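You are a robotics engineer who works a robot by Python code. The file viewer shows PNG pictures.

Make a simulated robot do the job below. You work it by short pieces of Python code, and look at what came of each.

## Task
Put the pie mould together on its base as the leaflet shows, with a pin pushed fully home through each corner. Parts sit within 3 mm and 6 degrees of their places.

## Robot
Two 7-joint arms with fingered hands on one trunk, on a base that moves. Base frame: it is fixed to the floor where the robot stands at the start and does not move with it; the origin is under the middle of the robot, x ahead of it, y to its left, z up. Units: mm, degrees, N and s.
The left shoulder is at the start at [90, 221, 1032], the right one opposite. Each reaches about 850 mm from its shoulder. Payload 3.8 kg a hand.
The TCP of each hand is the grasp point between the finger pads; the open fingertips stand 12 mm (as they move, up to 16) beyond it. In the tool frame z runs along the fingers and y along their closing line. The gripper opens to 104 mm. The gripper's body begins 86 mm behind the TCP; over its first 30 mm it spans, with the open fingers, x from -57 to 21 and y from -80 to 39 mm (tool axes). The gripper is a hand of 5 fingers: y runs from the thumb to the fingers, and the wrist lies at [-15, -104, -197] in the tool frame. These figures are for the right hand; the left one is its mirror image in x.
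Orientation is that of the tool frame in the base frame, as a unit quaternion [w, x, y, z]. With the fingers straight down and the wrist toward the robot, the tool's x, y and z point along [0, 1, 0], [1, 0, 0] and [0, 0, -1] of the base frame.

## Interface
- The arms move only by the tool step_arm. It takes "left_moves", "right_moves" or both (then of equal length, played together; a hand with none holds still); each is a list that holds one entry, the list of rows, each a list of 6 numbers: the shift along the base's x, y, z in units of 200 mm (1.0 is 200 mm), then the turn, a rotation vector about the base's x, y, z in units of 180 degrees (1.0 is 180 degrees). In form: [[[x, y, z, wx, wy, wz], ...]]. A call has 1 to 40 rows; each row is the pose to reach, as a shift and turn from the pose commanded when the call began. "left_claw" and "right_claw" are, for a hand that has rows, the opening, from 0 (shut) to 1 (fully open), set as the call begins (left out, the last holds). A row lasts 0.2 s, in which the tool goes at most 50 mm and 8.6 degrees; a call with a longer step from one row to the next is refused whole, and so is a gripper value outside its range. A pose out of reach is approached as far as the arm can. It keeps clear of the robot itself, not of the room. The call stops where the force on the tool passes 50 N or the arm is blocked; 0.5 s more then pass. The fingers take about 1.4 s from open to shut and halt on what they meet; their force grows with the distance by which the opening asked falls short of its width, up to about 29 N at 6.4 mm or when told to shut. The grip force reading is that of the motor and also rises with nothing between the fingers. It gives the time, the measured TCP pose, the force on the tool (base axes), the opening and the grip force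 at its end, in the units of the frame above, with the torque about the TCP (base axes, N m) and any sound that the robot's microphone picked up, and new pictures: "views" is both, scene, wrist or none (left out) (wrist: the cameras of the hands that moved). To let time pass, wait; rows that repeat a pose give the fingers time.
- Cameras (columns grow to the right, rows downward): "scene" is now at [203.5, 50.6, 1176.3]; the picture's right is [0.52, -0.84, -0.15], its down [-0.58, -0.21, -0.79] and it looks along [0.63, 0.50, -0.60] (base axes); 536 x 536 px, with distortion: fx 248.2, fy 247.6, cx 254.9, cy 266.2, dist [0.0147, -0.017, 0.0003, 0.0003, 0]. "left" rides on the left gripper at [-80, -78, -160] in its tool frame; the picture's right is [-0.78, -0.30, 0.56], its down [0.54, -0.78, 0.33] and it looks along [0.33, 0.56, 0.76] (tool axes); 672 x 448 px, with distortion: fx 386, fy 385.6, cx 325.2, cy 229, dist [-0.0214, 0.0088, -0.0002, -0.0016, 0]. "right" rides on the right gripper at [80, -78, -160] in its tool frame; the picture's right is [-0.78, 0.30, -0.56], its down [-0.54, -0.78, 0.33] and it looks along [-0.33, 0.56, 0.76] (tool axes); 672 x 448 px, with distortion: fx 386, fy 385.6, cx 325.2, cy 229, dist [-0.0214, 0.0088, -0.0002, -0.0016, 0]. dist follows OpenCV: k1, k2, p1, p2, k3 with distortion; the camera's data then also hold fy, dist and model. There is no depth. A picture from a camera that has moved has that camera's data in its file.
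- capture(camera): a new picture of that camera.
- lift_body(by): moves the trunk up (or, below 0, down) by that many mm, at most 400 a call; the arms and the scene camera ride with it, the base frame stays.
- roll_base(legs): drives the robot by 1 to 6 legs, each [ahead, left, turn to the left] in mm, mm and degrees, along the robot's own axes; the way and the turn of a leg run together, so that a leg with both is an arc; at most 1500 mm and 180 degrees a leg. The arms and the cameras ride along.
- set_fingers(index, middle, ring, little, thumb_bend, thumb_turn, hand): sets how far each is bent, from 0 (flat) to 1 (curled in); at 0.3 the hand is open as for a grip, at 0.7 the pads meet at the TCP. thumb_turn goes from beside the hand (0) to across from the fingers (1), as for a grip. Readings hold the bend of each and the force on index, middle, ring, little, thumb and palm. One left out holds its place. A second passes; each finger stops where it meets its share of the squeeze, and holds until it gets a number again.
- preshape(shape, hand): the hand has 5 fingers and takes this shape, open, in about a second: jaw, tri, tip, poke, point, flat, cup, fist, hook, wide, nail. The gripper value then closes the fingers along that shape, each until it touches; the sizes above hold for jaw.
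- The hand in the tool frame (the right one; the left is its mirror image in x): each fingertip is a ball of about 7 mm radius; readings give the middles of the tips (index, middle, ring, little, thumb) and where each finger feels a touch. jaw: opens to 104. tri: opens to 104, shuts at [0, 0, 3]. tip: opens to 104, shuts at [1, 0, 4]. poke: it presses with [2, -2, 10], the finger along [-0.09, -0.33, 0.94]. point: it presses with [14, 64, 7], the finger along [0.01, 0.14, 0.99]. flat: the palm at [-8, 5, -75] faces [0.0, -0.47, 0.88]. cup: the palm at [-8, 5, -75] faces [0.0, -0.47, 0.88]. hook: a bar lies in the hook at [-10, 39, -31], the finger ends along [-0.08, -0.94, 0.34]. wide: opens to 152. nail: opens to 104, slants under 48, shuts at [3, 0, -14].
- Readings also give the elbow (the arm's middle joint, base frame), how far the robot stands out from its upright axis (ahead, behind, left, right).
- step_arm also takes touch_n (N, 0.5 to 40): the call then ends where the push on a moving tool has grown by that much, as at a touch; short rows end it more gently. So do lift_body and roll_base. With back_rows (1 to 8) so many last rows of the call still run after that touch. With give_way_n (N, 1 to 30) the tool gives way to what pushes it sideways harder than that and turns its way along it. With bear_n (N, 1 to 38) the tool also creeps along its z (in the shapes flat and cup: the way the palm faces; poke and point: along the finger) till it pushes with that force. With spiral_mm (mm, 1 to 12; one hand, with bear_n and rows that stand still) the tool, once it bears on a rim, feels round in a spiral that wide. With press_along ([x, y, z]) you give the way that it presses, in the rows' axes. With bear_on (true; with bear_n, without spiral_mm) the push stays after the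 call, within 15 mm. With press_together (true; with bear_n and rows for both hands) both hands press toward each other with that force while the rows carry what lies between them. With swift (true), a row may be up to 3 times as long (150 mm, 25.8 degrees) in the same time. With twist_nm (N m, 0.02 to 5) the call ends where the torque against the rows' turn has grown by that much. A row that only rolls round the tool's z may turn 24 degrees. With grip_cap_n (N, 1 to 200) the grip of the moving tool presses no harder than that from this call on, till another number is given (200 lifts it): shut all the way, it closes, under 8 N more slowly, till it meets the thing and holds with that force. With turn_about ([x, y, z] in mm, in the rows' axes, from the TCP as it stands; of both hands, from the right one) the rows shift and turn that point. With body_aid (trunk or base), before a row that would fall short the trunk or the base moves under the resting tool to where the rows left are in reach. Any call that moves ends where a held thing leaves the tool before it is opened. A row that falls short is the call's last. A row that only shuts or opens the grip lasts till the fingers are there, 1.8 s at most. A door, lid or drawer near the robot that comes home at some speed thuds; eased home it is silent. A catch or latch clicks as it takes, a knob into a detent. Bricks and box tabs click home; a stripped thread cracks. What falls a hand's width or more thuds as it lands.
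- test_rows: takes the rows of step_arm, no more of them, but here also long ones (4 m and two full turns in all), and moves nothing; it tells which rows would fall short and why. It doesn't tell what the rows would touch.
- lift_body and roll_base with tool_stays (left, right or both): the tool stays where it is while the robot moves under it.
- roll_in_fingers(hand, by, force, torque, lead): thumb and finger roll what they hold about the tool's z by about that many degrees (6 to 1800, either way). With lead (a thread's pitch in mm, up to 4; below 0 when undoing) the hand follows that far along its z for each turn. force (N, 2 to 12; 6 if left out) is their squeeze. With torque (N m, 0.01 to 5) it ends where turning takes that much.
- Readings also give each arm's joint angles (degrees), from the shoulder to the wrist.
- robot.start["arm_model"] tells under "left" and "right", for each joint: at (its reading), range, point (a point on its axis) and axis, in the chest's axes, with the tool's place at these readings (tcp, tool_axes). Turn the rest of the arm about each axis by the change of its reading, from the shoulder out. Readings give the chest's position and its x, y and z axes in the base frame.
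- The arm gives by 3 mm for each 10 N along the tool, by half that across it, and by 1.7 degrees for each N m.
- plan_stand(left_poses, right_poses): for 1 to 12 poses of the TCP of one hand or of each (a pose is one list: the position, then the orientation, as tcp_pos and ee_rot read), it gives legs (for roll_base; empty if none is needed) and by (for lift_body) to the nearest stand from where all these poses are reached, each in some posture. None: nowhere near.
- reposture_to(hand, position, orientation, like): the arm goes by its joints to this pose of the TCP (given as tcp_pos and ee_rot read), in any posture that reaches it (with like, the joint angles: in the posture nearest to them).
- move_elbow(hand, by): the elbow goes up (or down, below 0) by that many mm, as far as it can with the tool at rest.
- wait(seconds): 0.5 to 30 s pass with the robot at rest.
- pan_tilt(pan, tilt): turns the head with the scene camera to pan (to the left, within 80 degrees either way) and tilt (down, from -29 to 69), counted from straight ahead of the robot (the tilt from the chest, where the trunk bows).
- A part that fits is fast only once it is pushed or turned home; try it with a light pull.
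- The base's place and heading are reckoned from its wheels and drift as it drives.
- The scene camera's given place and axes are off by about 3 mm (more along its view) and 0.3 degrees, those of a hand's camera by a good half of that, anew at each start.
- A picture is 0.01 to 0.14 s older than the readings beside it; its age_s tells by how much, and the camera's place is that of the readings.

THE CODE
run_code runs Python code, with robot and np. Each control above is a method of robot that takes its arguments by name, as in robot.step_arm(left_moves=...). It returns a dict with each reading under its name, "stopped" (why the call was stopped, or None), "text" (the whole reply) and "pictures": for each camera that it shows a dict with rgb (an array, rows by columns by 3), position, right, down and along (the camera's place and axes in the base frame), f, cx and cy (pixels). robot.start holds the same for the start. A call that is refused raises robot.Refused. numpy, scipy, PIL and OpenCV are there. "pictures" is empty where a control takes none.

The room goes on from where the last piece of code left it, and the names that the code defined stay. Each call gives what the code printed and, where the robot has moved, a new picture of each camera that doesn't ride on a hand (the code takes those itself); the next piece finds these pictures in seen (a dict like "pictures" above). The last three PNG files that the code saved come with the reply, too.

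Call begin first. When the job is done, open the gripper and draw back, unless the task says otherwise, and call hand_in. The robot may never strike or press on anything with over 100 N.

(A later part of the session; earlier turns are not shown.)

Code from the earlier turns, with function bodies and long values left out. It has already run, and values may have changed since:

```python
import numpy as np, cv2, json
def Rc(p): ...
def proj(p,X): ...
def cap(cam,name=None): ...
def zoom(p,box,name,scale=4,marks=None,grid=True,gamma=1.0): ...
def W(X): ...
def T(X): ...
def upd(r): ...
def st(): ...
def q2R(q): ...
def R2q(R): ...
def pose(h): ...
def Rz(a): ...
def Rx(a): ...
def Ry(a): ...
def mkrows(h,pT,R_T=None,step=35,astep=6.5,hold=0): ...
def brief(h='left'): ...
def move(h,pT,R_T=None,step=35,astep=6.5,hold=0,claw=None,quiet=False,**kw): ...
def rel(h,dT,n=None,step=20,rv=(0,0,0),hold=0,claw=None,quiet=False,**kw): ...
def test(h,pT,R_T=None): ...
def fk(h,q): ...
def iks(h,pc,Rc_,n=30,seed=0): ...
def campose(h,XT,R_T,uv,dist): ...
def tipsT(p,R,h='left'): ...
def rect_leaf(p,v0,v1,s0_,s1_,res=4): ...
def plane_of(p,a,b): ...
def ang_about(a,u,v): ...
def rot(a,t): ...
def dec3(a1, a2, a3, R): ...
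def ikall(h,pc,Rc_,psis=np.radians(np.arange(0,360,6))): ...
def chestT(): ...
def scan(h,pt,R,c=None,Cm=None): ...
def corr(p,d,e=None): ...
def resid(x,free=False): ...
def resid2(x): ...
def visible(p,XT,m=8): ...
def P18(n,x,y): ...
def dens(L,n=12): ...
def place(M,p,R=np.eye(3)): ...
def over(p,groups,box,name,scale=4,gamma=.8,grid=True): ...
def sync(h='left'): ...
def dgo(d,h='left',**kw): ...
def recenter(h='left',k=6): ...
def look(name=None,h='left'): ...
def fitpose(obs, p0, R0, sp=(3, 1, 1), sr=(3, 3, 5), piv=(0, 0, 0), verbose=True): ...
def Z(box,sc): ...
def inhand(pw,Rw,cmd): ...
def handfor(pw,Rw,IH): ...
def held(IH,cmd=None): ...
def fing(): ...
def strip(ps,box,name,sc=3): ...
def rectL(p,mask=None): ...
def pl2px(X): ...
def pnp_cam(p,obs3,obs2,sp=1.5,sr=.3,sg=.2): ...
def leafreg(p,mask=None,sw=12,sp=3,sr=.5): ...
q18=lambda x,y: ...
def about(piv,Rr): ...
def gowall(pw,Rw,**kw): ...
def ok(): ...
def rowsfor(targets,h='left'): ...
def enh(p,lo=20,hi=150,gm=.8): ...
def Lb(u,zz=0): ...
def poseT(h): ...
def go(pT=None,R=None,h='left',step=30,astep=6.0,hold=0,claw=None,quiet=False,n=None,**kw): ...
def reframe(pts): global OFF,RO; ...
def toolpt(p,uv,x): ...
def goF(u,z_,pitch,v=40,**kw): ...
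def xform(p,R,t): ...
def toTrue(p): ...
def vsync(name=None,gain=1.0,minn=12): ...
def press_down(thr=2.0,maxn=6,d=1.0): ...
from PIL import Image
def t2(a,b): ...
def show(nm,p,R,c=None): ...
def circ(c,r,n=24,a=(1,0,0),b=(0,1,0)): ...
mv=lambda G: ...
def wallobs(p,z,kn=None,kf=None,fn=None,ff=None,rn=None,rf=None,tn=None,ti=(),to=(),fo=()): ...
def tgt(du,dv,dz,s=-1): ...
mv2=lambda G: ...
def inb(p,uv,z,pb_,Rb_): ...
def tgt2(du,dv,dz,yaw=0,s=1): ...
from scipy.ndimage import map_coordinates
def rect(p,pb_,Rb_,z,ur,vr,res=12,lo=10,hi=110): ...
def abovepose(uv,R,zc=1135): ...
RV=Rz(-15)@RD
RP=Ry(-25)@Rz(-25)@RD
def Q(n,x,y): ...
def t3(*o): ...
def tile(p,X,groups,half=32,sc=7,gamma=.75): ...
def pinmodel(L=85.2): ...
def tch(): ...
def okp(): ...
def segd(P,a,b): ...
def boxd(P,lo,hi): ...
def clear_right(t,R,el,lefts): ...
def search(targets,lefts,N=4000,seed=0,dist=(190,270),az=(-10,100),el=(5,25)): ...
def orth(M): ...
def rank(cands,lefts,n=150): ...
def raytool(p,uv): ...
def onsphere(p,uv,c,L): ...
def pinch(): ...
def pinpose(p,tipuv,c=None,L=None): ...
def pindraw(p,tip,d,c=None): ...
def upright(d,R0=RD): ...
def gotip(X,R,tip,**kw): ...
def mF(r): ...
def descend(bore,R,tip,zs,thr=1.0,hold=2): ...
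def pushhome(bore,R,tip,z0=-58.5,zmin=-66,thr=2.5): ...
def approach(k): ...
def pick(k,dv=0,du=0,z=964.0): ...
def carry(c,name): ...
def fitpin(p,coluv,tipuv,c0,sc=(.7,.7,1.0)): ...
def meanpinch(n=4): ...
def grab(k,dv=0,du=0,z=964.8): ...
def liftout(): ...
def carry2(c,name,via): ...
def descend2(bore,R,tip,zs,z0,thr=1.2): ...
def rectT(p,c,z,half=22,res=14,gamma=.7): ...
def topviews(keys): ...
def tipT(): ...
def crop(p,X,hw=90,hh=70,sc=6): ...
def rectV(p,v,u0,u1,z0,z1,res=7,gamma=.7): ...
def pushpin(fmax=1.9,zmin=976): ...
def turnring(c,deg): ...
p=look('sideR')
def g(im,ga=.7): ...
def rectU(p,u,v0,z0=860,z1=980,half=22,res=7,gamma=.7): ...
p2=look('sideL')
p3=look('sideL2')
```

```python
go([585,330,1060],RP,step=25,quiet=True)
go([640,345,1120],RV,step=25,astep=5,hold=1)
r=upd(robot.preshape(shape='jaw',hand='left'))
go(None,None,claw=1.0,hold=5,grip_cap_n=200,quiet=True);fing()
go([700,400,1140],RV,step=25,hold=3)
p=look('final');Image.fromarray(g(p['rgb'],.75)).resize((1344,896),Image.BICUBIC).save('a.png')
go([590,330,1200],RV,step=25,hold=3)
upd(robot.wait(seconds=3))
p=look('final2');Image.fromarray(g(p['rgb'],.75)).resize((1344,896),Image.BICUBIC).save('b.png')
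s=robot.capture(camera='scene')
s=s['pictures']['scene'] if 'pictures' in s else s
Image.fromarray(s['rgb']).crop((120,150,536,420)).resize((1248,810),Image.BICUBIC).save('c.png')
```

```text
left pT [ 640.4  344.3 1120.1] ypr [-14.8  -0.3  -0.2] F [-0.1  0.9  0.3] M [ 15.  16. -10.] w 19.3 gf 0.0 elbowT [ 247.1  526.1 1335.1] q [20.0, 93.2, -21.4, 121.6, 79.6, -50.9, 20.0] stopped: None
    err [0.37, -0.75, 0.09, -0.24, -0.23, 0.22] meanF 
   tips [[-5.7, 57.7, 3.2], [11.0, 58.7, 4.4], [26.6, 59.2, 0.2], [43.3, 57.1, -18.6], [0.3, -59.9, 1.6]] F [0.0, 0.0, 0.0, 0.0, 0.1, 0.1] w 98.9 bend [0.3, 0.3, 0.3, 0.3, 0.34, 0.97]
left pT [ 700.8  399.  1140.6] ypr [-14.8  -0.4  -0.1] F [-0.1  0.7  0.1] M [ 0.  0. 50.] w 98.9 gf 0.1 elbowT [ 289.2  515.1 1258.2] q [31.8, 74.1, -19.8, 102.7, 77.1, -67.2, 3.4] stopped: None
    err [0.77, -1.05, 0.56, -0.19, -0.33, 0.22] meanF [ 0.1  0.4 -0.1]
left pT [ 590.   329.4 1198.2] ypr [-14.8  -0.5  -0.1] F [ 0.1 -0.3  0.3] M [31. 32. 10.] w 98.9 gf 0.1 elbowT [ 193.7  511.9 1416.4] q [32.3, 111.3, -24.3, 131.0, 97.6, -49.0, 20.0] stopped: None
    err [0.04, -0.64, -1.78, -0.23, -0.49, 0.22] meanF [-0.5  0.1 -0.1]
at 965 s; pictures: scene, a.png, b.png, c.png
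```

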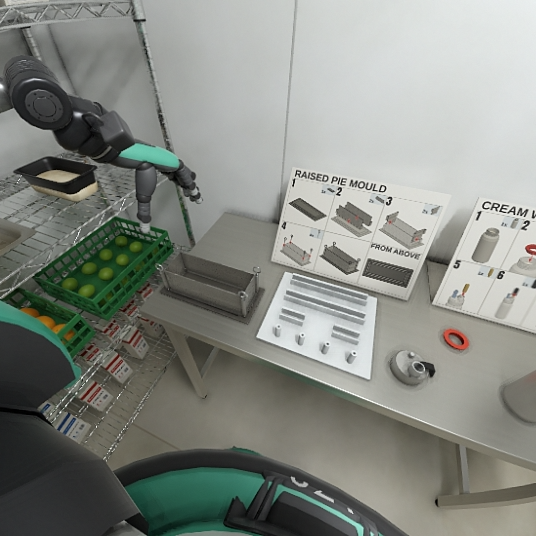

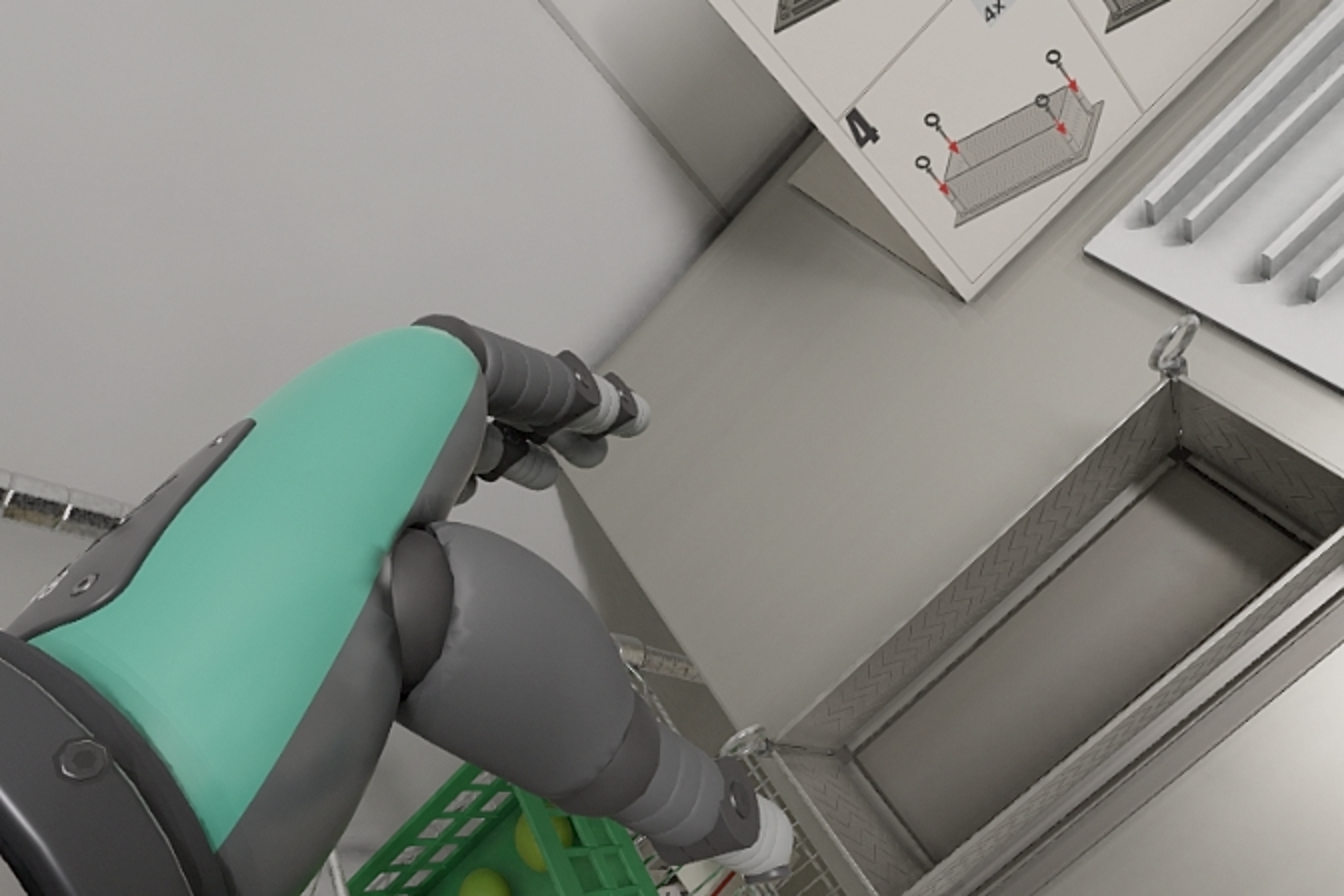

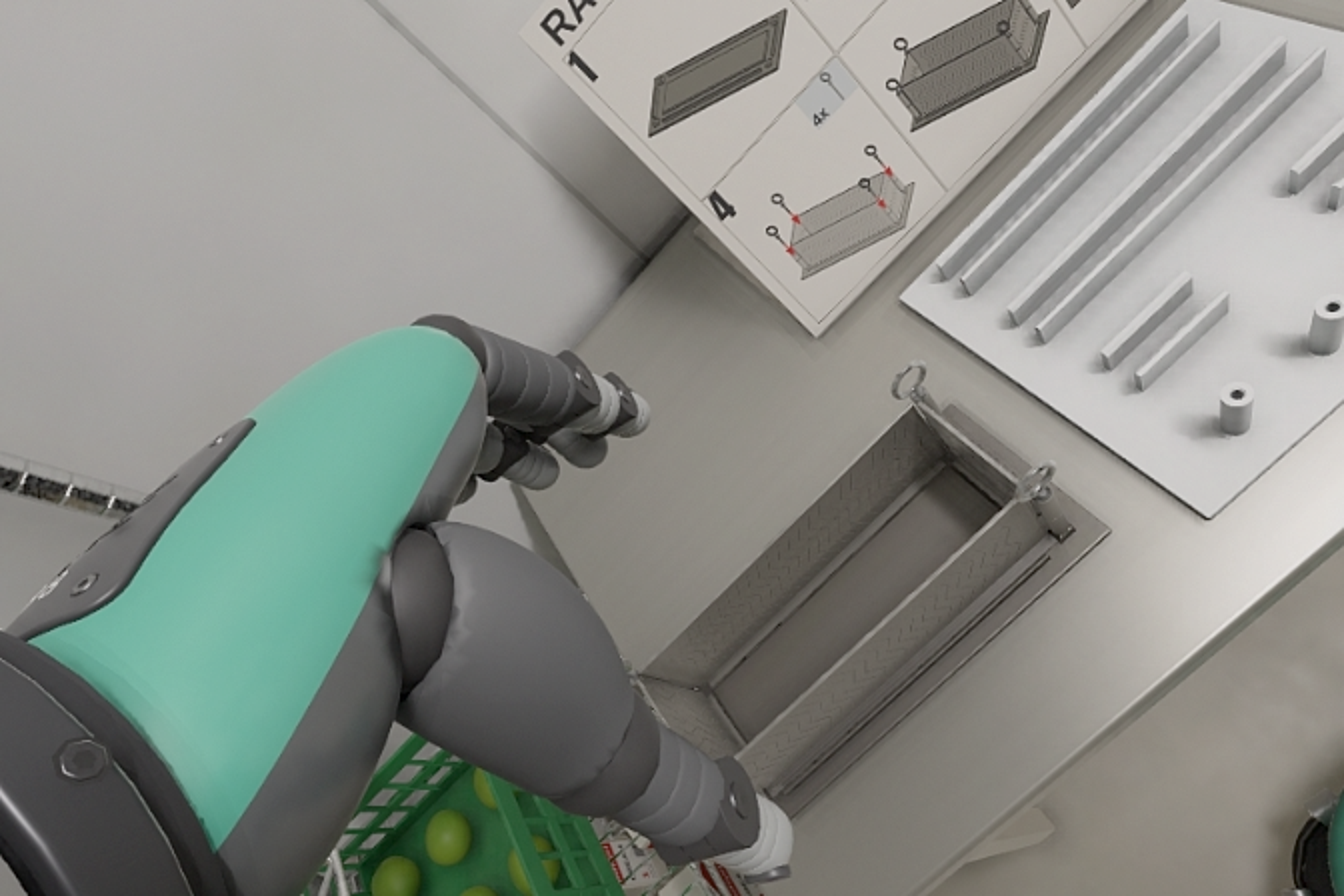

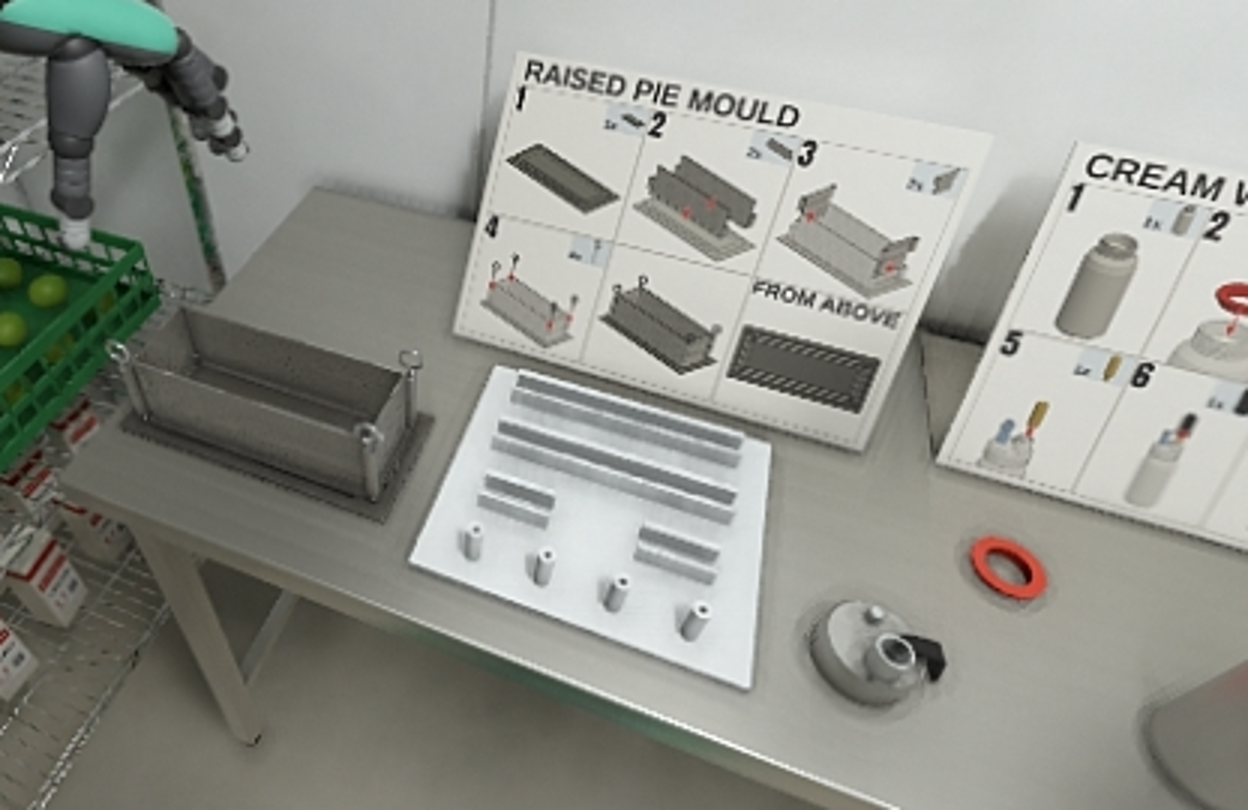

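Request:
hand_in()

```text
Handed in.
```

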